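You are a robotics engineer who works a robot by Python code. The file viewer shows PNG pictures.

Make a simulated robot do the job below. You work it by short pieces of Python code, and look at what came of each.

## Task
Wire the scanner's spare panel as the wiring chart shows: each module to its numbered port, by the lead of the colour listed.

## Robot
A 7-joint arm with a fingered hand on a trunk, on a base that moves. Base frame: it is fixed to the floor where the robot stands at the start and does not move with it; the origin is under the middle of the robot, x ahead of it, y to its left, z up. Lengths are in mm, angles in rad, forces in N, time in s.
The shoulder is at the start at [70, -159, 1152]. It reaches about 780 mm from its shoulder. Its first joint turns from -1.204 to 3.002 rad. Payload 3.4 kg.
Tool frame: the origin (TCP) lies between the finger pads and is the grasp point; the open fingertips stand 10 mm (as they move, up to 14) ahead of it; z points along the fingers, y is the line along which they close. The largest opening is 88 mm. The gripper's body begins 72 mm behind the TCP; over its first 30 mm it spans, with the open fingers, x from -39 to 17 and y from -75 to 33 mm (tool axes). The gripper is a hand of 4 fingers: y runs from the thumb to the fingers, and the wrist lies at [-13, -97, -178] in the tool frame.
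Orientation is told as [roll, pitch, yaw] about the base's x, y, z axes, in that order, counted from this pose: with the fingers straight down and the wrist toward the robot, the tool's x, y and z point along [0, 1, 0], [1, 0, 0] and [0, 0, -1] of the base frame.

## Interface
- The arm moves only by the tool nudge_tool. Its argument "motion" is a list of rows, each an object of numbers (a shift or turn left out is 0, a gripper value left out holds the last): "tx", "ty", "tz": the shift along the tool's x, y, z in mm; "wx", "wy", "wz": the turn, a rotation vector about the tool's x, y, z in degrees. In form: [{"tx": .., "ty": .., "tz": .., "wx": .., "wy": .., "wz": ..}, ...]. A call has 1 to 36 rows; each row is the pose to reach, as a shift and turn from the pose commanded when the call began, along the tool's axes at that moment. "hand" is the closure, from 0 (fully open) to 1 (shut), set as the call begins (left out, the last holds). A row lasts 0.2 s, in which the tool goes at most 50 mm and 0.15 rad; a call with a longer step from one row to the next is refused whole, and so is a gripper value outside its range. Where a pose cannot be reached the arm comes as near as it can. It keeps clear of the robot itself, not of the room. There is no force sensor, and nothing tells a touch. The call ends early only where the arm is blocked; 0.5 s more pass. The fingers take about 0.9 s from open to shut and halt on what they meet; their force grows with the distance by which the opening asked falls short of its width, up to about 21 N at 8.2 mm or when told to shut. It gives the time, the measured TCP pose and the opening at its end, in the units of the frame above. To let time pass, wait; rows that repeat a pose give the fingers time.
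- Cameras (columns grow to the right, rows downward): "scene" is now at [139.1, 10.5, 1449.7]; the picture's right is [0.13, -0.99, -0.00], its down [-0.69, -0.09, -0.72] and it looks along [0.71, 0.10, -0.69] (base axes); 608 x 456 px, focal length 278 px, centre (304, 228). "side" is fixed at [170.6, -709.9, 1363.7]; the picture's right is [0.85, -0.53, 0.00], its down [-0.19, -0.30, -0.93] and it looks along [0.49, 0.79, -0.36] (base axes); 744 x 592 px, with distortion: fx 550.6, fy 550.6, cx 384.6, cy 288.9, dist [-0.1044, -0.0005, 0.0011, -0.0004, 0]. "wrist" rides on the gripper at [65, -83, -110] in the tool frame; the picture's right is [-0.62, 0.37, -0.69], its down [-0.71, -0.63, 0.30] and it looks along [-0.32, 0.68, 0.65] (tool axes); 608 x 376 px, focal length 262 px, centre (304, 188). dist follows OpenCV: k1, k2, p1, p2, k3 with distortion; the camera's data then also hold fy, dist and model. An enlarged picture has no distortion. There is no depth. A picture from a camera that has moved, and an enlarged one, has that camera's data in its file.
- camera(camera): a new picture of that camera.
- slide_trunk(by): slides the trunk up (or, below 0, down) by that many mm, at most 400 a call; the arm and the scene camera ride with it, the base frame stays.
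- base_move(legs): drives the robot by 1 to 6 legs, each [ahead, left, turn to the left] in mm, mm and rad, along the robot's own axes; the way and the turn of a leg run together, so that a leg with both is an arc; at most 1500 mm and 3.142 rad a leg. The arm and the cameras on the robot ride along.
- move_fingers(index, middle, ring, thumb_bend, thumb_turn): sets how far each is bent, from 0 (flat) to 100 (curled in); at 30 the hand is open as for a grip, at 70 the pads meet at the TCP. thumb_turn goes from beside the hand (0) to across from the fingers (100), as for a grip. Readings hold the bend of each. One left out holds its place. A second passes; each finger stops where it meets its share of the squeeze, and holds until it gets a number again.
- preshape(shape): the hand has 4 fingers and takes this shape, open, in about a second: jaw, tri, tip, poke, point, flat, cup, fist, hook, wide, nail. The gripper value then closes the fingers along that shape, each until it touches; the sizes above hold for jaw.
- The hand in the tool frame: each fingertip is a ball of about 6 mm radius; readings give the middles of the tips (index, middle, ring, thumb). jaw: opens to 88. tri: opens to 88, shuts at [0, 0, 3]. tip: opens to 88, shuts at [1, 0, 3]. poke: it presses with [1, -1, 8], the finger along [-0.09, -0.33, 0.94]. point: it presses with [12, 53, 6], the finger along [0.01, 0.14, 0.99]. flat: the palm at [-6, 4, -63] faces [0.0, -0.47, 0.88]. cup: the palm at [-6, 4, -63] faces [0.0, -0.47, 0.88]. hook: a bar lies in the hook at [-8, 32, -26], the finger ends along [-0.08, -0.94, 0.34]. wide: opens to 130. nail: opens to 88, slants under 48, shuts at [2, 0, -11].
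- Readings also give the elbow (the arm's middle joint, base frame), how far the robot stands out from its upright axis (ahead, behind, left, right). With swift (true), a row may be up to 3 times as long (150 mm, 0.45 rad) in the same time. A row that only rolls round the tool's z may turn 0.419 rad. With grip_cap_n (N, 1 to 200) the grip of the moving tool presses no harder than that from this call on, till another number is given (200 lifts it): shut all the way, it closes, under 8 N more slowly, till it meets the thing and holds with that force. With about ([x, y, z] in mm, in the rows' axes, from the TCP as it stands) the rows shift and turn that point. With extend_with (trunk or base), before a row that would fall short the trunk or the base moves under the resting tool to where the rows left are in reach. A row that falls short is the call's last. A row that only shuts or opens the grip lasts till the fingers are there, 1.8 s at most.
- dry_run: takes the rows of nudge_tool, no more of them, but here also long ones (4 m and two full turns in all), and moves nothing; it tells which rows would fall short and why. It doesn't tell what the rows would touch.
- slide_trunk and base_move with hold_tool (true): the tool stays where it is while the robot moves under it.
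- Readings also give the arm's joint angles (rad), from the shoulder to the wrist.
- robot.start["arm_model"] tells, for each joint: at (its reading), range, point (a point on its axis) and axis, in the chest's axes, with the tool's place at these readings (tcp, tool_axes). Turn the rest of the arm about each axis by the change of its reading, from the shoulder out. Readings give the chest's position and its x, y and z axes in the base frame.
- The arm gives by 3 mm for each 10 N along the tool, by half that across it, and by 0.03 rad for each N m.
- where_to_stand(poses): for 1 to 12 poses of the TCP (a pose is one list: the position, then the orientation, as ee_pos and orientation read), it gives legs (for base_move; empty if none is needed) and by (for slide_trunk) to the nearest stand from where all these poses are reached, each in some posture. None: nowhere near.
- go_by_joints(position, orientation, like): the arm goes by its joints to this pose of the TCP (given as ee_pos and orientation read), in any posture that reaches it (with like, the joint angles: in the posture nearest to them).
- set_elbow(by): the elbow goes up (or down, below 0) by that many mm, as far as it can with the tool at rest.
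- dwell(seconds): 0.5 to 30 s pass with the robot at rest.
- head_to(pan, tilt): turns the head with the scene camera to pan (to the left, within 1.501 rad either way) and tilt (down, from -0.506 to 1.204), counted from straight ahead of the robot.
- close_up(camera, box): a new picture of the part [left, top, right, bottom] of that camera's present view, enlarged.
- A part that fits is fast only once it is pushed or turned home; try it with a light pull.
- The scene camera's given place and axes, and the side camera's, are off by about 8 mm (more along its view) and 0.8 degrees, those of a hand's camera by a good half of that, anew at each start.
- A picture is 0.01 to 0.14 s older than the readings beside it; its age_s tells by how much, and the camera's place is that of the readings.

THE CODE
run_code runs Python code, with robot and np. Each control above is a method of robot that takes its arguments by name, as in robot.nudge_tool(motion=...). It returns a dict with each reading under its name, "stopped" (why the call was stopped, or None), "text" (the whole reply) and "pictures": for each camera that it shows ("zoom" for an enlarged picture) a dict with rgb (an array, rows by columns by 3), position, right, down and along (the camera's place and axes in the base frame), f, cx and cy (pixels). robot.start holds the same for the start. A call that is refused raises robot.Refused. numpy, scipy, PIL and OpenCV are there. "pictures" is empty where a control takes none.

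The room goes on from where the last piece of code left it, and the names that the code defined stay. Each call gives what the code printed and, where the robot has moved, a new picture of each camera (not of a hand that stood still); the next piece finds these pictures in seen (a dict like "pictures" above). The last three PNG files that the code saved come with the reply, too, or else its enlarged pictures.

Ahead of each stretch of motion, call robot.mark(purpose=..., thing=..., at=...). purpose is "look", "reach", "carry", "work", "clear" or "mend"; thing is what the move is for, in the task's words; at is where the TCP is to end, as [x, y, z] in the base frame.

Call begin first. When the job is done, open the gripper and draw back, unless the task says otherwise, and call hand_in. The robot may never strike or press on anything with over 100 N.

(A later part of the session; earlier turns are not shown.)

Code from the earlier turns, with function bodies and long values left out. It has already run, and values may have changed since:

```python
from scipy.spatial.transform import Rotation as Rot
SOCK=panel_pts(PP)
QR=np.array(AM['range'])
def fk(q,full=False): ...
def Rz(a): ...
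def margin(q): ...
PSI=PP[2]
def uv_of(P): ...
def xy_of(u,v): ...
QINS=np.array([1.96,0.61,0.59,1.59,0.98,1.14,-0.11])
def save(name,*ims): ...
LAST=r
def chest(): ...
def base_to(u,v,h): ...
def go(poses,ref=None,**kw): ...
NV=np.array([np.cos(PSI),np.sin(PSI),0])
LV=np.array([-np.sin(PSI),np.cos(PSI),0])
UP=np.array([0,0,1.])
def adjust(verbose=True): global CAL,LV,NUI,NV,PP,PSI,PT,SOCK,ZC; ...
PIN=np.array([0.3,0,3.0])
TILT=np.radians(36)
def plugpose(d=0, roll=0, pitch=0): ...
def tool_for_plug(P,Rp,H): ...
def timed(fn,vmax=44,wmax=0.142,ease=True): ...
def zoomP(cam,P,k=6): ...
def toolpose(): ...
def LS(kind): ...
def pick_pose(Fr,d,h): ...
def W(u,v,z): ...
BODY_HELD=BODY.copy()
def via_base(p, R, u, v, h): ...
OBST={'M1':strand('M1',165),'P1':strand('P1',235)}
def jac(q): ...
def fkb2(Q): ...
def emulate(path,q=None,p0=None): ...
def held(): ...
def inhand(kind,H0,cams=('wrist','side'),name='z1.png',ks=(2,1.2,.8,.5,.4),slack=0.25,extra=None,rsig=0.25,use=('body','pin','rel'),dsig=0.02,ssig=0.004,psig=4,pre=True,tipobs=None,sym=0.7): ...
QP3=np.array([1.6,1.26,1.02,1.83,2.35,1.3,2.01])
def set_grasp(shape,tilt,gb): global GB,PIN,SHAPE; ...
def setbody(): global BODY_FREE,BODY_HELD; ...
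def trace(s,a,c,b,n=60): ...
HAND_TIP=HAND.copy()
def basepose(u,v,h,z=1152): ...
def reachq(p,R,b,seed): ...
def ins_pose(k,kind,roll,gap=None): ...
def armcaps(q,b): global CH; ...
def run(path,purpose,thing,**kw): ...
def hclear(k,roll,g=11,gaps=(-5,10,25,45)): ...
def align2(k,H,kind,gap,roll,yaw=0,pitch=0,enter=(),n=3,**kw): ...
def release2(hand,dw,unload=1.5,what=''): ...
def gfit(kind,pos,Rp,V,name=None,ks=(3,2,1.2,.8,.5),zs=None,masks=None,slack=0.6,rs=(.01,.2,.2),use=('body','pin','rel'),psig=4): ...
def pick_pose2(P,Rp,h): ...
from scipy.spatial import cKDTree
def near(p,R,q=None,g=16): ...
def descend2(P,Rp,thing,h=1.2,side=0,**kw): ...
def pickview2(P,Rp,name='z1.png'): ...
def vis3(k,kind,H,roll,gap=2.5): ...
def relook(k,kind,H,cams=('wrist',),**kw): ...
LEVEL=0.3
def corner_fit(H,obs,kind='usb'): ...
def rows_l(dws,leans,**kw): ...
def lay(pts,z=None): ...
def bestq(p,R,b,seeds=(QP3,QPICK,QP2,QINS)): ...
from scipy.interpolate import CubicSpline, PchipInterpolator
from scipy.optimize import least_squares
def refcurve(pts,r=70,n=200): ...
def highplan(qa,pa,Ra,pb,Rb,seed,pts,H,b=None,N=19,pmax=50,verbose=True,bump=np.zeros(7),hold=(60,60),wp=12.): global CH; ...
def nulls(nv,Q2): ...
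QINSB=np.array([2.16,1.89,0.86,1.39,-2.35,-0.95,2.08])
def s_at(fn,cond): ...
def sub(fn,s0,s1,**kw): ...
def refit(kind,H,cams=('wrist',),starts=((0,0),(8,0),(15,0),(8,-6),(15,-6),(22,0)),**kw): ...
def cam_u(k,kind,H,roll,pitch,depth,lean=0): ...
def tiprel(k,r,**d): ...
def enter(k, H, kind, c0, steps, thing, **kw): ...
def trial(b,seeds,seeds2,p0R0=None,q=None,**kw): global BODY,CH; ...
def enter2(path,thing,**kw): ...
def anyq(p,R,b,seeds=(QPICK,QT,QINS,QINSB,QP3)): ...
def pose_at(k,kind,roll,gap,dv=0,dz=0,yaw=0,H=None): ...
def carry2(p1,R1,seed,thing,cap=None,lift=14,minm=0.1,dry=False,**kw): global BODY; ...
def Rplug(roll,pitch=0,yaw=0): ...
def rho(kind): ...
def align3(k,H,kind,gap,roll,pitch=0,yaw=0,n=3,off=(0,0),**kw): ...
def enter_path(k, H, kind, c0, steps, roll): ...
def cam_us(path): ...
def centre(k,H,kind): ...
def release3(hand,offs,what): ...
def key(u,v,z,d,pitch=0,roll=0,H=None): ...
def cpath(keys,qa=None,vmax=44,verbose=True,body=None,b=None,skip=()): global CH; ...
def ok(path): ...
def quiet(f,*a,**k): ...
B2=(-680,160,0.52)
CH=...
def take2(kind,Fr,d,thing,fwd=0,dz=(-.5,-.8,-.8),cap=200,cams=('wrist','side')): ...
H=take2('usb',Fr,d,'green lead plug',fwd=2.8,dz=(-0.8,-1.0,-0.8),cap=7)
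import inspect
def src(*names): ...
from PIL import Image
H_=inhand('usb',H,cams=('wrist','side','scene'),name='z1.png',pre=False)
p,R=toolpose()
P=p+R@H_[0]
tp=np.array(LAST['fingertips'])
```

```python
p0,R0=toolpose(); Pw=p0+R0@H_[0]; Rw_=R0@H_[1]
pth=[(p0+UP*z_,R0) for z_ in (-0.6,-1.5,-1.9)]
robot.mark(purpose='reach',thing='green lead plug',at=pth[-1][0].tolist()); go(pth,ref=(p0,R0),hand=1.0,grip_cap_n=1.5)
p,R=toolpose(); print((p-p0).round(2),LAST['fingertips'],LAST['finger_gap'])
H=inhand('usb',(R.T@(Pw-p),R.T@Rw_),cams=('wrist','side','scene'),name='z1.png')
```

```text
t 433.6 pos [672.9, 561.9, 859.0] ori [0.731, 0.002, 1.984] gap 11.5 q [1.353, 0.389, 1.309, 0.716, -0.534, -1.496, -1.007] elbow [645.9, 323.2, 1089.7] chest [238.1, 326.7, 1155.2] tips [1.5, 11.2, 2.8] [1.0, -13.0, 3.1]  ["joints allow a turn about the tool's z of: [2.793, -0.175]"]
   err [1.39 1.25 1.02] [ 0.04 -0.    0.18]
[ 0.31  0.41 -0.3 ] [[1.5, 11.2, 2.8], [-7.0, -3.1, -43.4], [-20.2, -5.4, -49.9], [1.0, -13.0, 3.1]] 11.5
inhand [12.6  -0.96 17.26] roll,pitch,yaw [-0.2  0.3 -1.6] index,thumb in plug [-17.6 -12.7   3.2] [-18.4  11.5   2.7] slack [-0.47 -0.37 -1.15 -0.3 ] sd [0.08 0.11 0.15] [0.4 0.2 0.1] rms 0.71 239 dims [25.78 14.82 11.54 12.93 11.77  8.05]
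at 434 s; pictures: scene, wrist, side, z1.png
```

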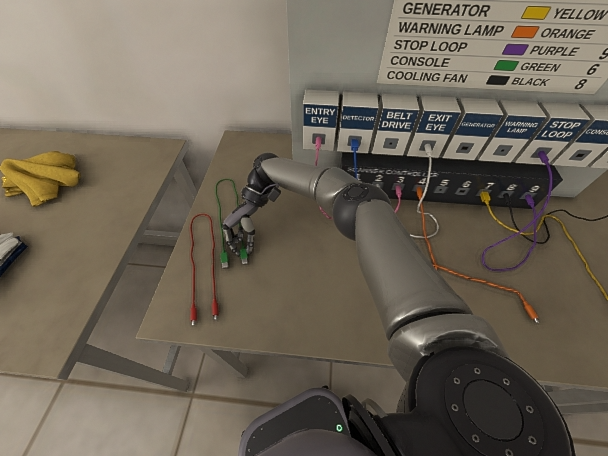

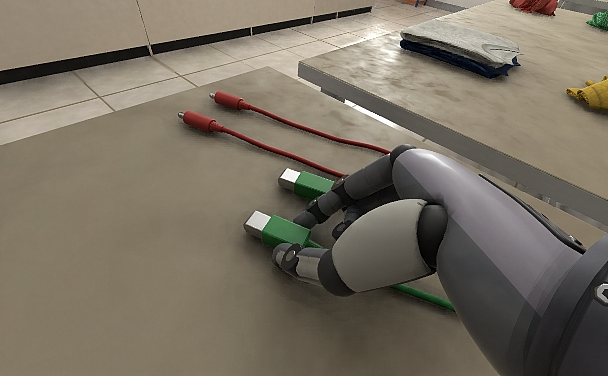

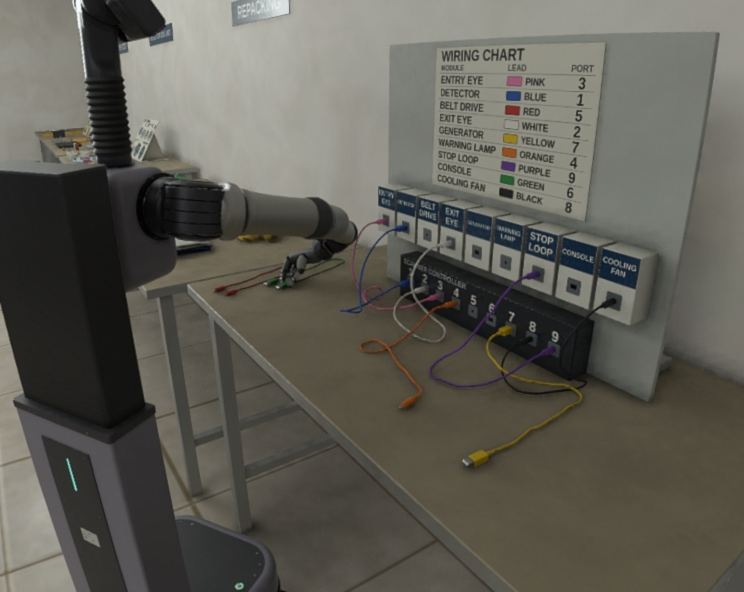

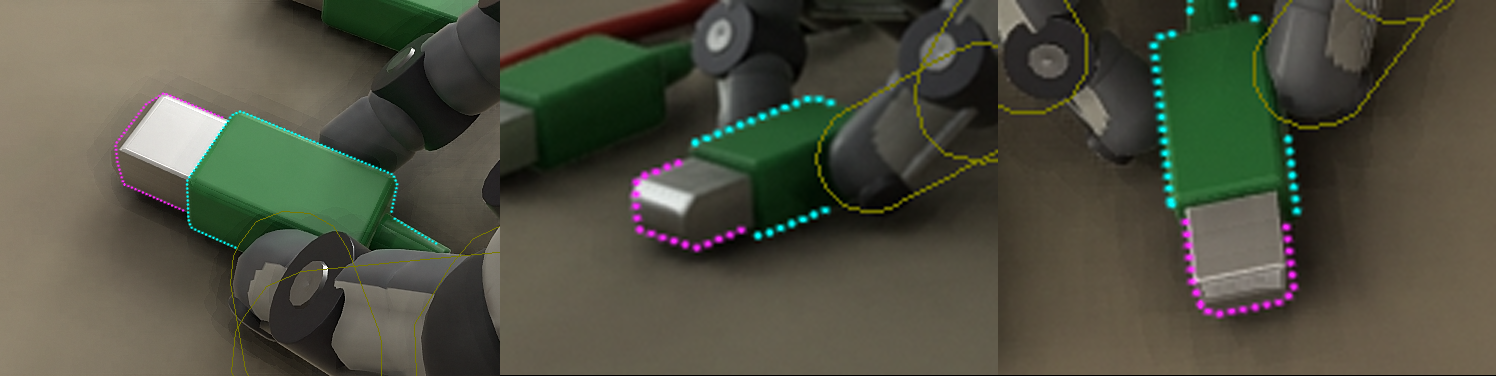

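```python
import time
set_grasp('tip',42,20); setbody(); HAND=HAND_TIP; BODY=BODY_HELD
p0,R0=toolpose(); qa=np.array(LAST['joint angles'])
Rp=plugpose(0,0); p1,R1=tool_for_plug(SOCK['P6']-NV*14-Rp[:,0]*LS('usb'),Rp,H)
b2=basepose(*B2,z=1155)
print(reachq(p1,R1,b2,QINS))
pv,Rv=via_base(p1,R1,*B2); print(uv_of(pv))
c,A=chest(); T_=Rz(np.arctan2(A[1,0],A[0,0])-(PSI+B2[2])); virt=lambda X:c+T_@(X-np.r_[xy_of(*B2[:2]),c[2]])
save_ob=dict(OBST)
t0=time.time()
OBST={k:v for k,v in save_ob.items() if k in('pink','blue')}
pts=[W(-245,468,1000),W(-310,420,1170),virt(W(-350,100,1170)),virt(W(-330,-80,1120)),virt(W(-150,-54,980))]
path=highplan(qa,p0,R0,pv,Rv,QINS,pts,H,N=21)
OBST=save_ob
print(time.time()-t0)
```

```text
(np.float64(0.6054895552253601), array([ 2.275,  1.406,  0.368,  1.876,  0.588,  1.402, -0.065]))
[-16.151  73.54 ]
rows 65 cost 221.1 len 1058 q end [ 1.89  1.48  0.81  1.88  0.53  1.45 -0.14] em [ 2.28  0.47 -0.36  1.88  0.98  0.73  0.65] margin -0.52 sv 0.03 cable 39 head 51 panel -21 lead 12
   0 [-211.  476.] 863.0 d -162 pitch 0 roll 1 [ 1.37  0.43  1.3   0.8  -0.54 -1.45 -0.95] cab 132 head 207 lead 12
   4 [-228.  471.] 923.0 d 172 pitch 0 roll 17 [ 1.67  0.69  1.15  1.38 -0.64 -1.09 -0.25] cab 132 head 233 lead 50
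   8 [-245.  467.] 988.0 d 141 pitch -1 roll 22 [ 2.05  0.91  0.92  1.85 -0.83 -0.74  0.52] cab 132 head 233 lead 104
   12 [-261.  483.] 1055.0 d 114 pitch 10 roll 15 [ 2.55  0.93  0.51  2.23 -1.28 -0.21  1.45] cab 132 head 188 lead 162
   16 [-262.  490.] 1114.0 d 122 pitch 32 roll -8 [ 2.7   0.69  0.14  2.35 -1.13  0.72  1.25] cab 132 head 168 lead 165
   20 [-274.  443.] 1158.0 d 149 pitch 43 roll -32 [ 2.53  0.93  0.11  2.34 -1.46  1.2   1.06] cab 124 head 154 lead 135
   24 [-308.  309.] 1148.0 d -167 pitch 44 roll -43 [ 2.47  1.11 -0.11  2.16 -2.1   1.74  1.38] cab 94 head 167 lead 75
   28 [-300.  257.] 1126.0 d -175 pitch 40 roll -48 [ 2.35  1.44 -0.07  2.15 -2.15  1.84  1.06] cab 56 head 170 lead 52
   32 [-283.  216.] 1112.0 d 159 pitch 44 roll -41 [ 2.37  1.48 -0.25  2.2  -2.01  2.08  0.61] cab 39 head 125 lead 68
   36 [-257.  171.] 1100.0 d 120 pitch 49 roll -39 [ 2.42  1.35 -0.5   2.3  -1.74  2.36  0.23] cab 64 head 106 lead 109
   40 [-216.  114.] 1100.0 d 73 pitch 48 roll -39 [ 2.61  1.18 -0.74  2.45 -1.12  2.52  0.28] cab 82 head 128 lead 141
   44 [-167.   55.] 1103.0 d 31 pitch 38 roll -31 [ 3.11  0.93 -0.97  2.63 -0.29  2.12  0.53] cab 124 head 136 lead 178
   48 [-142.   28.] 1082.0 d 14 pitch 16 roll -14 [ 3.43  0.58 -0.94  2.63  0.29  1.27  0.4 ] cab 132 head 138 lead 208
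   52 [-149.   40.] 1069.0 d 21 pitch 0 roll 10 [ 3.42  0.27 -0.99  2.44  0.78  0.28  0.06] cab 132 head 65 lead 187
   56 [-141.   66.] 1019.0 d 32 pitch -5 roll 36 [ 3.05  0.37 -1.07  2.15  0.81 -0.43  0.15] cab 132 head 104 lead 130
   60 [-60.  74.] 935.0 d 8 pitch -9 roll 15 [ 2.61  0.45 -0.6   2.04  1.05  0.31  0.4 ] cab 132 head 160 lead 36
   64 [-14.  74.] 901.0 d 1 pitch 0 roll 0 [ 2.28  0.47 -0.36  1.88  0.98  0.73  0.65] cab 132 head 196 lead 26
   64 [-14.  74.] 901.0 d 1 pitch 0 roll 0 [ 2.28  0.47 -0.36  1.88  0.98  0.73  0.65] cab 132 head 196 lead 26
28.10554337501526
at 434 s; pictures: none, as the robot has not moved
```

```python
def show(Q,b,H,step=1):
    c_,A_=b
    for q in Q[::step]:
        x,R=fk(q); x=c_+A_@x; R=A_@R; D=R@H[1][:,0]; Y=R@H[1][:,1]; Z=R@H[1][:,2]; P=armcaps(q,b)
        print('  ',uv_of(x).round(),x[2].round(),'d %d pitch %d roll %d'%(np.degrees(np.arctan2(D@LV,D@NV))%360,np.degrees(np.arcsin(D[2])),np.degrees(np.arctan2(Y[2],Z[2]))),q.round(2),'elbow',uv_of(P[3]).round(),P[3][2].round(),'wrist',uv_of(P[5]).round(),P[5][2].round(),'sv %.2f'%np.linalg.svd(jac(q)[0])[1][-1])
qb=reachq(p1,R1,b2,QINS)[1]
show([qa+(qb-qa)*s for s in np.linspace(0,1,9)],b2,H)
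J,x,Rt=jac(qa); print('j7 axis in tool',Rt.T@J[3:,6]/np.linalg.norm(J[3:,6]))
print(reachq(p1,R1,b2,QINSB)); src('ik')
```

```text
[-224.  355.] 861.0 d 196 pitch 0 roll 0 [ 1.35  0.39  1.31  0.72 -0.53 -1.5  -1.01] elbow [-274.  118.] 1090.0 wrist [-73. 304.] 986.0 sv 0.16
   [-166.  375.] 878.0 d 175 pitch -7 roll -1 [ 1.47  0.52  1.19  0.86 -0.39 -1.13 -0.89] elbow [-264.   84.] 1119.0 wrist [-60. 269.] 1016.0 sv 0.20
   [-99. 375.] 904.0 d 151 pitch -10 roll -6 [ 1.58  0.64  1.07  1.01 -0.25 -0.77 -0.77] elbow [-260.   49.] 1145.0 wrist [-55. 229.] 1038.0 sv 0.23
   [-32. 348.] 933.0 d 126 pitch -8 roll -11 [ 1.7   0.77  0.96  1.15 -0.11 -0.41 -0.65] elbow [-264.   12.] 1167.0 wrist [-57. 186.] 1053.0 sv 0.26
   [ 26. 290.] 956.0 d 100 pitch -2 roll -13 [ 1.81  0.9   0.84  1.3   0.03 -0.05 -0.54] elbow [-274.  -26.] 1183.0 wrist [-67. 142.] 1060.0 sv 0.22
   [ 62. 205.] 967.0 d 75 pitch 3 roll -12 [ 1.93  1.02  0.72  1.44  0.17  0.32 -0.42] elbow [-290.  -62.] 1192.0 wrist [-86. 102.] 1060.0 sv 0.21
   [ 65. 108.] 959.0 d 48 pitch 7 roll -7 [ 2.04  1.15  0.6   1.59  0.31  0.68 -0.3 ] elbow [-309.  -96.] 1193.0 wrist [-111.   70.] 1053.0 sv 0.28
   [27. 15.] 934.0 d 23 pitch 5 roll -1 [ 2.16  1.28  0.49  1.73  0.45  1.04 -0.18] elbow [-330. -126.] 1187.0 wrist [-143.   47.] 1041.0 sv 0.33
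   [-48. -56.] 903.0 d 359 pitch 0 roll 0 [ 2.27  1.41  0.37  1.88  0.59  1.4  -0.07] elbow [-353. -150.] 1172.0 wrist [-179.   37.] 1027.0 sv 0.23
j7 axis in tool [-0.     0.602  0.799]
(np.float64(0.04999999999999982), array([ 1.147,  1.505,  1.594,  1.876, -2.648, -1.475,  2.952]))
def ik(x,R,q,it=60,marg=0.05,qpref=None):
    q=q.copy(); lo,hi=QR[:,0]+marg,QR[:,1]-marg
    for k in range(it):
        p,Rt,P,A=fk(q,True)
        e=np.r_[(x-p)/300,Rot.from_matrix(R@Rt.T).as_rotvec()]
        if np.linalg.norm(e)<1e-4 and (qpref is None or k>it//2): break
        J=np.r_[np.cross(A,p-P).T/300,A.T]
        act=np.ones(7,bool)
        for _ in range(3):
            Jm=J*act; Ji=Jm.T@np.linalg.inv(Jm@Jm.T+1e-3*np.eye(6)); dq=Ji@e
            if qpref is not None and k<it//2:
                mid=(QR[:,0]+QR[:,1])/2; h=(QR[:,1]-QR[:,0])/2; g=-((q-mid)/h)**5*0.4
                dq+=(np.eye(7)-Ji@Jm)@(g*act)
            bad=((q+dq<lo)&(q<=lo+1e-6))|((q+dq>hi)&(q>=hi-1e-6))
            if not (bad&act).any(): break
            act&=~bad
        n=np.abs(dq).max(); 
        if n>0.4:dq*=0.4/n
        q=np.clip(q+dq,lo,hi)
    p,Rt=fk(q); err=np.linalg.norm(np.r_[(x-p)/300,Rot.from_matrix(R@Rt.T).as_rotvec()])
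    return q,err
at 434 s; pictures: none, as the robot has not moved
```

```python
p0,R0=toolpose(); qa=np.array(LAST['joint angles']); BODY=BODY_HELD
u0,v0=uv_of(p0+R0@PIN); print(u0,v0,(p0+R0@PIN)[2])
k1=[(p0,R0),key(u0-4,v0,895,198,0,0,H),key(-245,462,1020,186,0,0,H),key(-295,415,1120,168,3,0,H)]
pa=cpath(k1); Ea=cpath.em; show(Ea,chest(),H,2)
c,A=chest(); T=Rz(PSI+B2[2]-np.arctan2(A[1,0],A[0,0])); pb_=np.r_[xy_of(*B2[:2]),c[2]]+T@(pa[-1][0]-c); Rb_=T@pa[-1][1]
k2=[(pb_,Rb_),key(-348,130,1115,163,3,0,H),key(-338,0,1105,148,3,0,H),key(-270,-72,1090,112,3,0,H),key(-165,-68,1060,55,3,0,H),key(-105,-56,975,12,2,0,H),(p1,R1)]
pb2=cpath(k2,qa=Ea[-1],b=b2); show(cpath.em,b2,H,3)
```

```text
-209.1055544508854 476.3941938880107 857.5465581164397
rows 10 q end [ 2.01  1.19  1.33  1.96 -0.57 -1.05  0.01] margins [0.96 0.83 1.23 0.56 2.29 0.53 2.02] sv 0.18 max dq 0.18 min lead,z,u [59.  4.  4.]
    [(-209, 476, 867, 64), (-219, 475, 932, 59), (-240, 465, 1007, 87), (-270, 439, 1076, 137), (-291, 418, 1113, 174)]
arm clear of leads [ 20.  65. 141. 185.] min 20 of panel min 6
   [-208.  477.] 869.0 d 198 pitch 0 roll 0 [ 1.37  0.43  1.31  0.79 -0.53 -1.48 -0.98] elbow [-244.  231.] 1096.0 wrist [-54. 430.] 993.0 sv 0.18
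   [-218.  476.] 934.0 d 195 pitch 0 roll 0 [ 1.51  0.57  1.32  1.07 -0.52 -1.41 -0.8 ] elbow [-233.  194.] 1134.0 wrist [-66. 423.] 1058.0 sv 0.26
   [-238.  465.] 1010.0 d 187 pitch 0 roll 0 [ 1.69  0.78  1.33  1.42 -0.52 -1.26 -0.54] elbow [-235.  135.] 1174.0 wrist [-96. 391.] 1134.0 sv 0.34
   [-268.  439.] 1079.0 d 176 pitch 1 roll 0 [ 1.87  1.02  1.33  1.75 -0.53 -1.12 -0.23] elbow [-255.   68.] 1199.0 wrist [-140.  338.] 1198.0 sv 0.40
   [-289.  418.] 1116.0 d 169 pitch 2 roll 0 [ 1.99  1.17  1.33  1.93 -0.57 -1.06 -0.02] elbow [-276.   28.] 1204.0 wrist [-171.  301.] 1233.0 sv 0.41
rows 29 q end [ 1.87  1.48  0.84  1.88 -2.61 -1.45  3.  ] margins [0.86 0.14 0.94 0.11 0.13 0.23 0.  ] sv 0.30 max dq 0.28 min lead,z,u [26. 38. 10.]
    [(-319, 283, 1119, 200), (-335, 214, 1118, 207), (-348, 129, 1114, 215), (-346, 44, 1109, 226), (-326, -27, 1101, 212), (-296, -60, 1094, 186), (-263, -73, 1088, 160), (-229, -77, 1083, 137), (-199, -75, 1076, 118), (-173, -70, 1065, 103), (-154, -64, 1049, 92), (-137, -59, 1024, 80), (-109, -56, 981, 61), (-63, -55, 922, 47), (-45, -55, 901, 25)]
   [-317.  283.] 1122.0 d 166 pitch 2 roll 0 [ 2.02  1.23  1.33  1.98 -0.58 -1.07  0.01] elbow [-319. -108.] 1201.0 wrist [-205.  160.] 1238.0 sv 0.42
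   [-341.  172.] 1119.0 d 164 pitch 2 roll 0 [ 2.09  1.66  1.36  2.16 -0.61 -1.32  0.  ] elbow [-396. -183.] 1152.0 wrist [-232.   46.] 1235.0 sv 0.49
   [-345.   44.] 1111.0 d 155 pitch 3 roll 0 [ 2.11  2.08  1.48  2.11 -0.64 -1.67 -0.04] elbow [-494. -213.] 1096.0 wrist [-258.  -98.] 1228.0 sv 0.54
   [-310.  -49.] 1100.0 d 132 pitch 2 roll 0 [ 2.1   2.27  1.6   1.91 -0.79 -1.75 -0.03] elbow [-544. -212.] 1077.0 wrist [-285. -213.] 1216.0 sv 0.51
   [-263.  -76.] 1091.0 d 108 pitch 3 roll 0 [ 2.07  2.34  1.62  1.89 -0.96 -1.52  0.13] elbow [-565. -210.] 1073.0 wrist [-306. -237.] 1207.0 sv 0.47
   [-214.  -79.] 1082.0 d 85 pitch 3 roll 0 [ 2.02  2.41  1.61  2.03 -1.2  -1.19  0.46] elbow [-585. -208.] 1076.0 wrist [-318. -209.] 1199.0 sv 0.43
   [-174.  -72.] 1068.0 d 61 pitch 3 roll 0 [ 1.89  2.42  1.57  2.23 -1.68 -0.91  1.09] elbow [-595. -211.] 1095.0 wrist [-322. -149.] 1184.0 sv 0.32
   [-148.  -64.] 1040.0 d 37 pitch 2 roll 0 [ 1.9   2.3   1.4   2.39 -2.36 -1.08  1.89] elbow [-564. -216.] 1097.0 wrist [-314.  -74.] 1156.0 sv 0.32
   [-112.  -57.] 983.0 d 13 pitch 2 roll 0 [ 1.94  1.95  1.08  2.3  -2.73 -1.47  2.55] elbow [-469. -211.] 1114.0 wrist [-266.    1.] 1102.0 sv 0.38
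   [-53. -56.] 910.0 d 0 pitch 0 roll 0 [ 1.88  1.52  0.85  1.92 -2.63 -1.46  2.97] elbow [-369. -164.] 1148.0 wrist [-187.   35.] 1033.0 sv 0.40
at 434 s; pictures: none, as the robot has not moved
```

```python
print(LEVEL, reachq(p1,R1,chest(),QINSB), reachq(p1,R1,chest(),QINS))
kk=k1+[key(-335,280,1120,163,3,0,H),key(-348,130,1115,153,3,0,H),key(-338,0,1105,135,3,0,H),key(-270,-72,1090,100,3,0,H),key(-165,-68,1060,50,3,0,H),key(-105,-56,975,12,2,0,H),(p1,R1)]
pa=cpath(kk); show(cpath.em,chest(),H,3); print(cpath.em[-1])
```

```text
0.3 (np.float64(0.08140754778268322), array([ 1.94 ,  1.936,  0.896,  1.887, -2.781, -1.268,  2.674])) (np.float64(0.6256880984743858), array([ 2.28 ,  0.539, -0.721,  1.888,  0.469,  0.555,  1.107]))
rows 37 q end [ 2.47  2.19  0.67  1.89 -2.96 -1.36  2.34] margins [ 0.5  -0.02  0.76  0.24 -0.1  -0.04  0.67] sv 0.18 max dq 0.25 min lead,z,u [26.  5.  4.]
    [(-210, 476, 868, 64), (-221, 473, 938, 59), (-245, 461, 1020, 95), (-278, 438, 1095, 156), (-313, 371, 1129, 203), (-333, 288, 1121, 212), (-344, 203, 1115, 216), (-348, 117, 1114, 225), (-344, 31, 1108, 235), (-322, -34, 1100, 216), (-290, -63, 1093, 185), (-254, -75, 1087, 158), (-217, -76, 1081, 134), (-184, -72, 1071, 113), (-158, -66, 1054, 97), (-138, -60, 1027, 82), (-109, -56, 981, 61), (-63, -55, 922, 47), (-45, -55, 901, 25)]
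arm clear of leads [ 20.  70. 160. 211. 219. 251. 236. 232. 217. 195. 175.  97.  46.] min 20 of panel min 6
   [-208.  477.] 870.0 d 198 pitch 0 roll 0 [ 1.37  0.43  1.31  0.79 -0.53 -1.48 -0.98] elbow [-244.  231.] 1096.0 wrist [-54. 430.] 994.0 sv 0.18
   [-230.  469.] 982.0 d 191 pitch 0 roll 0 [ 1.62  0.71  1.32  1.3  -0.52 -1.32 -0.64] elbow [-232.  157.] 1160.0 wrist [-83. 404.] 1106.0 sv 0.32
   [-276.  438.] 1098.0 d 173 pitch 2 roll 0 [ 1.92  1.06  1.33  1.81 -0.54 -1.08 -0.14] elbow [-261.   57.] 1205.0 wrist [-152.  329.] 1216.0 sv 0.40
   [-322.  330.] 1128.0 d 163 pitch 3 roll 0 [ 2.11  1.56  1.35  2.19 -0.62 -1.19  0.11] elbow [-342.  -51.] 1166.0 wrist [-215.  202.] 1244.0 sv 0.46
   [-342.  203.] 1118.0 d 159 pitch 2 roll 0 [ 2.15  2.05  1.47  2.26 -0.63 -1.58  0.06] elbow [-449.  -95.] 1096.0 wrist [-246.   67.] 1234.0 sv 0.55
   [-346.   73.] 1114.0 d 146 pitch 3 roll 0 [ 2.15  2.33  1.66  2.03 -0.65 -1.93 -0.01] elbow [-521.  -93.] 1063.0 wrist [-281.  -80.] 1230.0 sv 0.56
   [-322.  -36.] 1102.0 d 125 pitch 2 roll 0 [ 2.13  2.39  1.79  1.66 -0.85 -2.03 -0.1 ] elbow [-540.  -91.] 1062.0 wrist [-318. -203.] 1218.0 sv 0.47
   [-273.  -73.] 1092.0 d 101 pitch 2 roll 0 [ 2.12  2.43  1.81  1.6  -1.04 -1.8   0.01] elbow [-549.  -90.] 1060.0 wrist [-336. -227.] 1209.0 sv 0.43
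   [-218.  -79.] 1084.0 d 77 pitch 3 roll 0 [ 2.13  2.5   1.76  1.76 -1.25 -1.46  0.3 ] elbow [-565.  -83.] 1050.0 wrist [-339. -194.] 1200.0 sv 0.43
   [-172.  -71.] 1066.0 d 53 pitch 3 roll 0 [ 2.1   2.57  1.65  2.02 -1.63 -1.13  0.81] elbow [-584.  -77.] 1047.0 wrist [-328. -127.] 1182.0 sv 0.39
   [-141.  -62.] 1029.0 d 29 pitch 2 roll 0 [ 2.11  2.56  1.43  2.23 -2.27 -1.09  1.52] elbow [-579.  -75.] 1040.0 wrist [-306.  -49.] 1146.0 sv 0.35
   [-86. -56.] 950.0 d 6 pitch 1 roll 0 [ 2.3   2.35  0.95  2.11 -2.87 -1.33  2.13] elbow [-505.  -75.] 1023.0 wrist [-231.   20.] 1070.0 sv 0.40
   [-48. -56.] 903.0 d 359 pitch 0 roll 0 [ 2.47  2.19  0.67  1.89 -2.96 -1.36  2.34] elbow [-453.  -70.] 1025.0 wrist [-179.   37.] 1027.0 sv 0.37
[ 2.467  2.194  0.67   1.887 -2.957 -1.361  2.337]
at 434 s; pictures: none, as the robot has not moved
```

```python
def jplan(qa,pa,Ra,pb,Rb,Qi,pts,H,b=None,N=17,pmax=.45,rmax=.4,pmin=-.15,hold=(40,70),rr=70,wp=12.,wn=25,wm=6,wr=5,lead=35,nfev=40,verbose=True,body=None,skip=(),mg0=.45):
    # Qi: initial joint knots (any number, from qa to the end posture)
    global CH
    CH=b or chest(); c_,A_=CH
    ref,Lr=refcurve([pa+Ra@PIN]+list(pts)+[pb+Rb@PIN],rr); S=np.linspace(0,1,N); S2=np.linspace(0,1,2*N-1); Wm=CubicSpline(S,np.eye(N))(S2)
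    XX=ref(np.linspace(0,1,400)); TT=np.gradient(XX,axis=0); TT/=np.linalg.norm(TT,axis=1)[:,None]; rt=cKDTree(XX)
    tree=cKDTree(np.concatenate([v for k,v in OBST.items() if k not in skip])); Bd=BODY_HELD if body is None else body
    def parts_(Q):
        x,R,P,nv=fkb2(Q); parts_.nv=nv; parts_.sv=np.array(fkb2.sv); pin=x+R@PIN; D=R@H[1][:,0]; Y=R@H[1][:,1]; pit=np.arcsin(D[:,2])
        arm=np.stack([P[:,1]+(P[:,3]-P[:,1])*f for f in (.5,1)]+[P[:,3]+(P[:,5]-P[:,3])*f for f in (.25,.5,.75,1)],1)
        body=x[:,None]+np.einsum('nij,kj->nki',R,Bd[:,:3]); al=np.concatenate([body,arm[:,1:]],1); rad=np.r_[Bd[:,3],[55]*5]
        loc=(al-c_)@A_; loc[...,2]-=np.clip(loc[...,2],-400,330); loc[...,0]-=20; hd=(np.linalg.norm(loc,axis=2)-rad-135).min(1)
        pu=(-(al-SOCK['P5'])@NV-rad+np.where(al[...,2]-rad>1114,52,0)).min(1); ld=(tree.query(al)[0]-rad).min(1)
        return x,R,P,pin,pit,Y[:,2],hd,pu,ld
    def rs(v):
        Q=np.r_[[qa],v.reshape(-1,7)]; Q2=Wm@Q; x,R,P,pin,pit,ro,hd,pu,ld=parts_(Q2)
        mg=np.minimum(Q2-QR[:,0],QR[:,1]-Q2); dR=Rot.from_matrix(np.einsum('nji,njk->nik',R[:-1],R[1:])).as_rotvec()
        i=rt.query(pin)[1]; e=pin-XX[i]; e=e-TT[i]*((e*TT[i]).sum(1)*((i>0)&(i<399)))[:,None]
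        d0=np.linalg.norm(pin-XX[0],axis=1); d1=np.linalg.norm(pin-XX[-1],axis=1); s0=np.clip(1-d0/hold[0],0,1); s1=np.clip(1-d1/hold[1],0,1); ramp=np.clip(np.minimum(d0,d1)/200,0,1)
        return np.r_[(e/wp*(1+4*(1-ramp))[:,None]).ravel()/3,((pin-ref(S2))/250).ravel(),np.diff(pin,axis=0).ravel()/150,np.diff(pin,2,axis=0).ravel()/25,(x[-1]-pb)*3,Rot.from_matrix(R[-1]@Rb.T).as_rotvec()*600,np.diff(Q,axis=0).ravel()*2,np.diff(Q,2,axis=0).ravel()*4,dR.ravel()*wr,
            (np.maximum(np.minimum(mg0,np.minimum(qa-QR[:,0],QR[:,1]-qa)+ramp[:,None]*.5)-mg,0)*wm).ravel(),nulls(parts_.nv,Q2)*wn,np.maximum(.2-parts_.sv.ravel(),0)*25,np.maximum(pit-pmax,0)*10*ramp,np.maximum(pmin-pit,0)*10*ramp,np.maximum(np.abs(ro)-rmax,0)*8*ramp,np.maximum(45-hd,0)/15,np.maximum(70*ramp-pu,0)/15,np.maximum(lead*ramp-ld,0)/10,
            (Rot.from_matrix(R@Ra.T).as_rotvec()*s0[:,None]*4).ravel(),(Rot.from_matrix(R@Rb.T).as_rotvec()*s1[:,None]*8).ravel()]
    Qi=np.array(Qi); dl=np.r_[0,np.cumsum(np.linalg.norm(np.diff(Qi,axis=0),axis=1))]; v0=np.array([np.interp(S[1:],dl/dl[-1],Qi[:,j]) for j in range(7)]).T
    s=least_squares(rs,v0.ravel(),max_nfev=nfev); Q=np.r_[[qa],s.x.reshape(-1,7)]; cs=CubicSpline(S,Q); jplan.Q=Q
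    x0,R0,_,_=fkb2(Q[[0,-1]]); ea,eb=pa-x0[0],pb-x0[1]; wa,wb=Rot.from_matrix(Ra@R0[0].T).as_rotvec(),Rot.from_matrix(Rb@R0[1].T).as_rotvec()
    def fn(t):
        x,R,_,_=fkb2(cs([t])); return x[0]+ea*(1-t)+eb*t,Rot.from_rotvec(wa*(1-t)+wb*t).as_matrix()@R[0]
    jplan.fn=fn; path=timed(fn); em=emulate(path,qa); jplan.em=em; x,R,P,pin,pit,ro,hd,pu,ld=parts_(em); sv=[np.linalg.svd(jac(q)[0])[1][-1] for q in em]
    print('rows',len(path),'cost %.1f'%s.cost,'len %.0f'%Lr,'q end',Q[-1].round(2),'em',em[-1].round(2),'margin %.2f sv %.2f head %d panel %d lead %d'%(min(margin(q) for q in em),min(sv),hd.min(),pu.min(),ld.min()))
    if verbose:
        for i in list(range(0,len(path),3))+[len(path)-1]:
            D=R[i]@H[1][:,0]; print('  ',i,uv_of(pin[i]).round(),pin[i,2].round(),'d %d pitch %d roll %d'%(np.degrees(np.arctan2(D@LV,D@NV))%360,np.degrees(pit[i]),np.degrees(np.arcsin(ro[i]))),em[i].round(2),'head %d lead %d'%(hd[i],ld[i]))
    return path
t0=time.time()
k2=[(pb_,Rb_),key(-348,130,1090,163,3,0,H),key(-338,0,1070,148,3,0,H),key(-310,-110,1060,112,3,0,H),key(-230,-120,1050,80,10,0,H)]
quiet(cpath,k2,qa=Ea[-1],b=b2); E2=cpath.em; print(E2[-1])
qc=E2[-1].copy(); qc=(qc+qb)/2; qc[5]=0; qc[4]=-.2; qc[6]=0
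Qi=[Ea[-1]]+list(E2[3::3])+[qc,qb]
path=jplan(Ea[-1],pb_,Rb_,p1,R1,Qi,[W(-350,130,1100),W(-335,-150,1070),W(-140,-54,1000)],H,b=b2)
print(time.time()-t0)
```

```text
[ 2.011  2.552  1.538  1.952 -1.091 -1.129  0.305]
rows 29 cost 20.7 len 790 q end [ 1.29  1.5   1.45  1.88  0.5   1.47 -0.18] em [ 1.11  1.5   1.63  1.88  0.49  1.48 -0.19] margin 0.33 sv 0.20 head 151 panel 9 lead 15
   0 [-318.  285.] 1119.0 d 167 pitch 4 roll -1 [ 1.99  1.23  1.34  1.97 -0.54 -1.07 -0.03] head 196 lead 193
   3 [-340.  176.] 1106.0 d 173 pitch 17 roll -13 [ 1.86  1.64  1.3   2.06 -0.27 -1.28 -0.41] head 152 lead 137
   6 [-337.   50.] 1086.0 d 164 pitch 25 roll -21 [ 1.82  2.06  1.24  1.95 -0.19 -1.55 -0.58] head 178 lead 111
   9 [-288.  -60.] 1058.0 d 139 pitch 26 roll -17 [ 1.79  2.19  1.26  1.6  -0.22 -1.62 -0.59] head 219 lead 119
   12 [-211.  -90.] 1026.0 d 113 pitch 25 roll -7 [ 1.76  2.14  1.23  1.46 -0.25 -1.34 -0.5 ] head 224 lead 62
   15 [-148.  -60.] 1000.0 d 87 pitch 23 roll -1 [ 1.68  2.18  1.23  1.71 -0.3  -0.74 -0.31] head 221 lead 25
   18 [-115.  -54.] 974.0 d 62 pitch 19 roll 1 [ 1.47  2.17  1.27  1.97 -0.33 -0.11 -0.11] head 222 lead 16
   21 [-95. -55.] 954.0 d 38 pitch 16 roll 5 [ 1.15  2.05  1.44  2.14 -0.05  0.51 -0.05] head 229 lead 19
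   24 [-79. -56.] 937.0 d 15 pitch 8 roll 5 [ 1.09  1.84  1.59  2.15  0.33  1.1  -0.14] head 235 lead 34
   27 [-50. -55.] 906.0 d 1 pitch 0 roll 0 [ 1.11  1.54  1.63  1.91  0.48  1.45 -0.19] head 252 lead 32
   28 [-46. -55.] 901.0 d 359 pitch 0 roll 0 [ 1.11  1.5   1.63  1.88  0.49  1.48 -0.19] head 253 lead 25
16.13184642791748
at 434 s; pictures: none, as the robot has not moved
```

```python
t0=time.time(); Qk=jplan.Q.copy()
path=jplan(Ea[-1],pb_,Rb_,p1,R1,Qk,[W(-350,130,1100),W(-340,-170,1090),W(-160,-54,1050)],H,b=b2,wp=6,lead=60,pmax=.55,rmax=.4,N=19,nfev=50,rr=60)
print(time.time()-t0)
```

```text
rows 30 cost 23.3 len 847 q end [ 1.15  1.5   1.59  1.88  0.49  1.48 -0.19] em [ 0.96  1.5   1.79  1.88  0.48  1.48 -0.2 ] margin 0.30 sv 0.20 head 149 panel 9 lead 25
   0 [-318.  288.] 1119.0 d 167 pitch 4 roll -1 [ 1.99  1.22  1.34  1.96 -0.54 -1.06 -0.03] head 198 lead 193
   3 [-335.  202.] 1109.0 d 173 pitch 19 roll -15 [ 1.82  1.55  1.31  2.03 -0.21 -1.21 -0.45] head 159 lead 125
   6 [-348.   74.] 1097.0 d 168 pitch 29 roll -23 [ 1.75  2.02  1.24  2.01 -0.08 -1.5  -0.62] head 161 lead 116
   9 [-327.  -51.] 1089.0 d 146 pitch 32 roll -19 [ 1.7   2.26  1.31  1.73 -0.09 -1.68 -0.57] head 214 lead 143
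   12 [-243. -111.] 1069.0 d 121 pitch 29 roll -10 [ 1.66  2.16  1.35  1.4  -0.14 -1.55 -0.5 ] head 224 lead 106
   15 [-161.  -59.] 1043.0 d 97 pitch 23 roll -5 [ 1.59  2.16  1.37  1.68 -0.22 -0.91 -0.38] head 223 lead 56
   18 [-125.  -54.] 1005.0 d 74 pitch 15 roll -4 [ 1.41  2.2   1.4   1.94 -0.32 -0.28 -0.23] head 220 lead 37
   21 [-98. -55.] 970.0 d 49 pitch 13 roll 0 [ 1.07  2.1   1.53  2.11 -0.15  0.34 -0.09] head 226 lead 25
   24 [-83. -55.] 951.0 d 25 pitch 9 roll 3 [ 0.94  1.94  1.69  2.18  0.25  0.9  -0.15] head 231 lead 33
   27 [-57. -55.] 917.0 d 4 pitch 1 roll 1 [ 0.96  1.61  1.78  1.99  0.47  1.4  -0.19] head 248 lead 43
   29 [-46. -55.] 901.0 d 359 pitch 0 roll 0 [ 0.96  1.5   1.79  1.88  0.48  1.48 -0.2 ] head 253 lead 25
19.945540189743042
at 434 s; pictures: none, as the robot has not moved
```

```python
B2=(-730,150,0.5); b2=basepose(*B2,z=1155)
print('P6',reachq(p1,R1,b2,QINS)); 
set_grasp('tip',38,20); pm,Rm=ins_pose('M7','usb',0); print('M7',reachq(pm,Rm,b2,QINS),reachq(pm,Rm,b2,QINSB))
for u_,v_,d_ in ((-300,310,100),(-290,390,105),(-250,250,80)):
    pp,RR=pick_pose(W(u_,v_,ZC),PSI+np.radians(d_),2); print('tail',u_,v_,reachq(pp,RR,b2,QP3),reachq(pp,RR,b2,np.array([1.8,.9,.84,1.6,0.03,-.05,-.54])))
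set_grasp('tip',42,20)
k1=[(p0,R0),key(u0-4,v0,895,198,0,0,H),key(-240,462,1020,188,2,0,H),key(-280,420,1120,174,8,-4,H)]
pa=cpath(k1); Ea=cpath.em
c,A=chest(); T=Rz(PSI+B2[2]-np.arctan2(A[1,0],A[0,0])); pb_=np.r_[xy_of(*B2[:2]),c[2]]+T@(pa[-1][0]-c); Rb_=T@pa[-1][1]; print(uv_of(pb_))
Qk=jplan.Q.copy(); Qk[0]=Ea[-1]
path=jplan(Ea[-1],pb_,Rb_,p1,R1,Qk,[W(-360,130,1100),W(-345,-170,1090),W(-170,-54,1050)],H,b=b2,wp=6,lead=70,pmax=.5,rmax=.4,N=19,nfev=50,rr=60)
```

```text
P6 (np.float64(0.8174949998715579), array([2.147, 1.078, 0.336, 1.633, 0.813, 1.19 , 0.026]))
M7 (np.float64(0.7777071783003182), array([ 2.057,  1.525,  1.097,  1.253,  0.758,  1.229, -0.975])) (np.float64(0.4761720170194166), array([ 2.015,  1.526,  1.142,  1.253, -2.386, -1.231,  2.165]))
tail -300 310 (-1, array([ 1.831,  1.009,  0.512,  2.241,  2.812, -0.737,  2.952])) (np.float64(0.25594087716362823), array([ 1.752,  1.046,  0.717,  2.257, -0.005,  0.751, -0.482]))
tail -290 390 (-1, array([ 1.625,  0.834,  0.772,  2.017,  2.812, -0.638,  2.952])) (np.float64(0.4707492304059433), array([ 1.731,  0.745,  0.802,  2.043,  0.12 ,  0.684, -0.433]))
tail -250 250 (-1, array([ 1.696,  1.233,  0.599,  2.272,  2.812, -0.93 ,  2.952])) (np.float64(0.22386877238740688), array([ 1.768,  1.174,  0.688,  2.289,  0.037,  0.96 , -0.38 ]))
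rows 10 q end [ 1.89  1.13  1.38  1.81 -0.43 -1.13 -0.19] margins [1.08 0.83 1.19 0.7  2.33 0.53 2.02] sv 0.18 max dq 0.16 min lead,z,u [60.  4.  4.]
    [(-209, 476, 867, 64), (-218, 474, 930, 60), (-235, 465, 1005, 82), (-260, 442, 1074, 122), (-277, 423, 1113, 150)]
arm clear of leads [ 20.  62. 126. 159.] min 20 of panel min 6
[-346.075  280.495]
rows 29 cost 14.2 len 834 q end [ 1.43  1.32  1.32  1.63  0.56  1.4  -0.24] em [ 1.35  1.33  1.43  1.63  0.54  1.41 -0.26] margin 0.36 sv 0.19 head 185 panel 9 lead 25
   0 [-349.  270.] 1119.0 d 171 pitch 9 roll -5 [ 1.87  1.17  1.38  1.83 -0.4  -1.14 -0.22] head 211 lead 193
   3 [-357.  160.] 1104.0 d 169 pitch 20 roll -14 [ 1.76  1.59  1.35  1.93 -0.21 -1.29 -0.47] head 185 lead 154
   6 [-355.   33.] 1096.0 d 157 pitch 27 roll -18 [ 1.73  1.99  1.32  1.86 -0.13 -1.5  -0.55] head 210 lead 141
   9 [-340.  -91.] 1090.0 d 135 pitch 28 roll -16 [ 1.7   2.2   1.37  1.58 -0.14 -1.63 -0.52] head 220 lead 182
   12 [-254. -110.] 1069.0 d 111 pitch 28 roll -9 [ 1.68  2.13  1.35  1.47 -0.16 -1.32 -0.45] head 225 lead 124
   15 [-178.  -62.] 1048.0 d 86 pitch 28 roll -6 [ 1.66  2.14  1.3   1.76 -0.15 -0.64 -0.35] head 224 lead 76
   18 [-141.  -54.] 1016.0 d 60 pitch 26 roll 0 [ 1.55  2.13  1.29  1.98 -0.13 -0.02 -0.24] head 226 lead 56
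   21 [-113.  -55.] 982.0 d 36 pitch 20 roll 3 [ 1.38  1.96  1.38  2.09  0.09  0.59 -0.21] head 235 lead 43
   24 [-84. -55.] 948.0 d 15 pitch 9 roll 4 [ 1.36  1.68  1.44  1.99  0.37  1.14 -0.26] head 247 lead 41
   27 [-50. -55.] 907.0 d 1 pitch 0 roll 0 [ 1.35  1.37  1.43  1.68  0.53  1.4  -0.26] head 255 lead 32
   28 [-46. -55.] 901.0 d 0 pitch 0 roll 0 [ 1.35  1.33  1.43  1.63  0.54  1.41 -0.26] head 255 lead 25
at 434 s; pictures: none, as the robot has not moved
```

```python
pth=[(p0+UP*1.2,R0),(p0+UP*4,R0)]+pa
if ok(pth): run(pth,'carry','green lead plug',hand=1.0,grip_cap_n=200)
print(held()); H=inhand('usb',H,cams=('wrist',),name='z1.png')
```

```text
t 436.5 pos [606.2, 499.4, 1119.6] ori [0.88, -0.069, 1.548] gap 8.9 q [1.89, 1.124, 1.377, 1.806, -0.422, -1.133, -0.188] elbow [639.6, 120.4, 1194.1] chest [238.2, 326.3, 1153.3] tips [0.5, 10.4, 3.9] [3.6, -13.0, 2.4]  ["joints allow a turn about the tool's z of: [2.793, -1.571]"]
   err [ 1.16  0.11 -2.09] [-0.03  0.26  0.03]
True
inhand [13.8  -0.28 15.77] roll,pitch,yaw [ 8.6 -4.6 -2.4] index,thumb in plug [-17.2 -11.2   3. ] [-16.8  12.4   2.6] slack [] sd [0.22 0.33 0.49] [1.4 0.4 0.3] rms 0.65 112 dims [25.72 14.77 11.51 12.91 11.73  8.02]
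at 437 s; pictures: scene, wrist, side, z1.png
```

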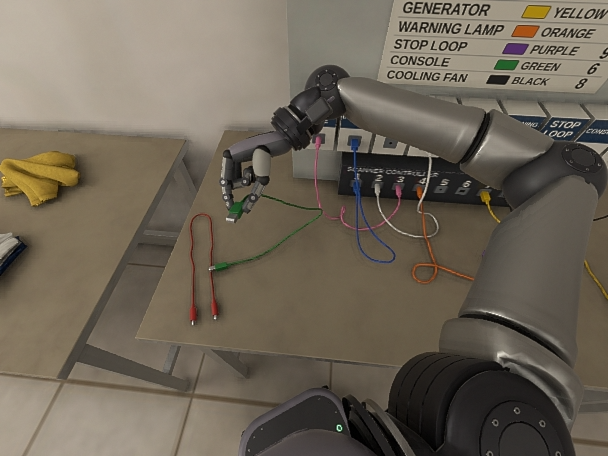

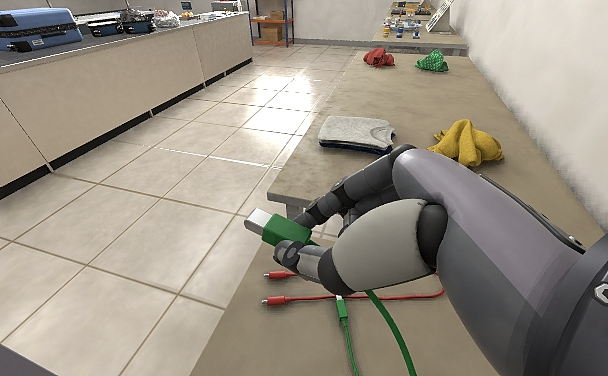

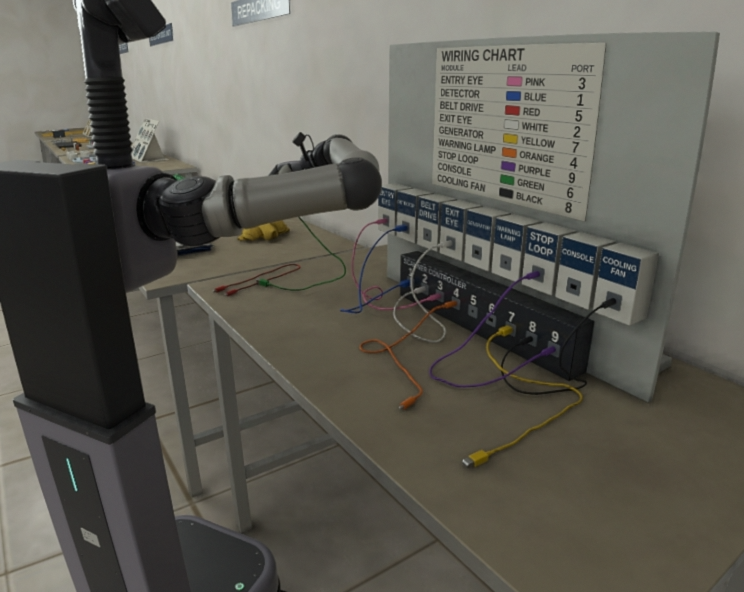

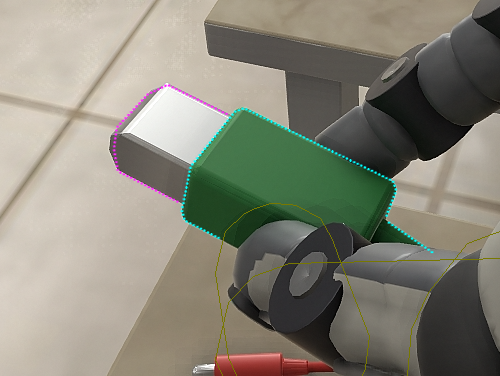

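```python
s=zoomP('side',W(-200,380,930),3); c=zoomP('scene',W(-200,380,900),2.2)
Image.fromarray(s['rgb']).resize((s['rgb'].shape[1]*1,s['rgb'].shape[0]*1)).save('z1.png'); Image.fromarray(c['rgb']).save('z2.png'); print(s['rgb'].shape,c['rgb'].shape); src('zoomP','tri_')
```

```text
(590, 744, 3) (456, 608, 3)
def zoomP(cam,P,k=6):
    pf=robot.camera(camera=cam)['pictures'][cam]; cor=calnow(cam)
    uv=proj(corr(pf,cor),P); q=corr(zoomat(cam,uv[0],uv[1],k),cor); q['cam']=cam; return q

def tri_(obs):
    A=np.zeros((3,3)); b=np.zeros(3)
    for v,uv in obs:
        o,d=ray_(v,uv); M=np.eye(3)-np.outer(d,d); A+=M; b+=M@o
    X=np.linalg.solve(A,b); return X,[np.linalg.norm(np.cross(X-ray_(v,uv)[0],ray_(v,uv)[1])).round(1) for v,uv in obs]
at 439 s; pictures: z1.png, z2.png
```

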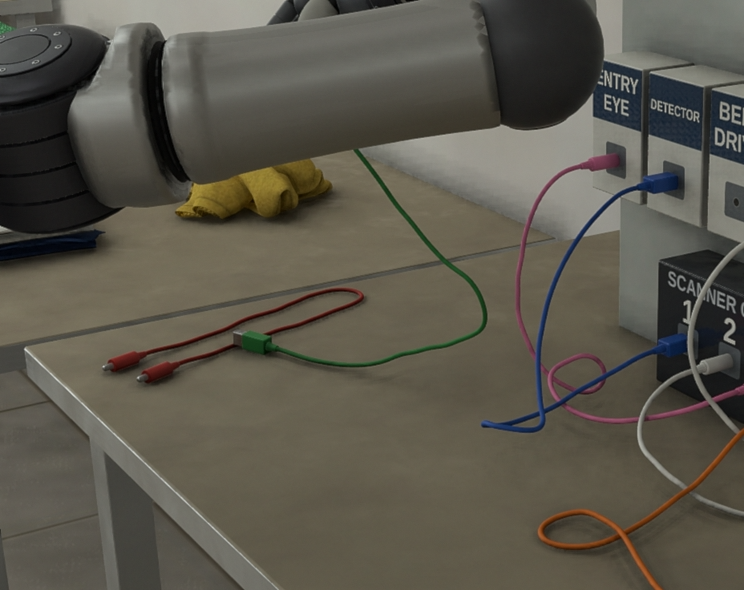

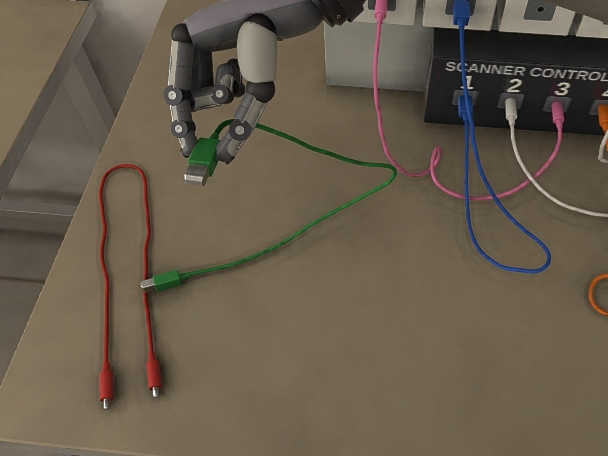

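```python
Xg=trace(s,[(357,150),(400,208),(443,260),(472,283),(486,312),(478,333),(430,348),(385,360),(340,365),(300,358),(272,346)],c,[(262,126),(300,143),(335,156),(365,164),(392,168),(392,180),(345,207),(300,233),(260,255),(220,268),(180,276)])
t_=cKDTree(OBST['pink']); print(t_.query(Xg)[0].min()); print([tuple(int(x) for x in (*uv_of(P),P[2])) for P in OBST['blue'][::5]])
```

```text
[(-198, 405, 1049), (-187, 389, 1025), (-178, 371, 1003), (-171, 344, 983), (-165, 315, 967), (-152, 296, 947), (-148, 300, 915), (-157, 328, 897), (-174, 357, 884), (-187, 386, 870), (-202, 415, 860), (-216, 445, 853), (-230, 477, 851), (-242, 507, 855)]
34.436041088411514
[(-37, 239, 1031), (-68, 239, 1015), (-90, 231, 990), (-108, 217, 963), (-121, 200, 935), (-131, 178, 906), (-147, 155, 883), (-171, 133, 868), (-196, 144, 865), (-190, 179, 865), (-162, 198, 868), (-129, 210, 873), (-92, 213, 881), (-56, 215, 890)]
at 439 s; pictures: none, as the robot has not moved
```

```python
p0,R0=toolpose(); c,A=chest(); T=Rz(PSI+B2[2]-np.arctan2(A[1,0],A[0,0]))
robot.mark(purpose='carry',thing='green lead plug',at=(np.r_[xy_of(*B2[:2]),c[2]]+T@(p0-c)).tolist())
base_to(*B2); print(held(),uv_of(toolpose()[0]))
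s=zoomP('side',W(-250,250,930),2.5); c=zoomP('scene',W(-250,250,900),2.0)
save('z1.png',s['rgb']); save('z2.png',c['rgb'])
```

```text
base [-730.929  150.542] 0.5011732929602958 [167.1, 208.2, 0.562] [506.0, 253.0, 246.0, 469.0]
t 441.1 pos [545.8, 356.3, 1120.3] ori [0.88, -0.068, 1.502] gap 10.1 q [1.89, 1.124, 1.377, 1.805, -0.422, -1.133, -0.188] elbow [562.5, -20.3, 1193.5] chest [169.3, 202.4, 1153.1] tips [0.5, 10.4, 3.9] [0.8, -12.0, 2.8]  
True [-346.665  282.193]
at 441 s; pictures: scene, wrist, side, z1.png, z2.png
```

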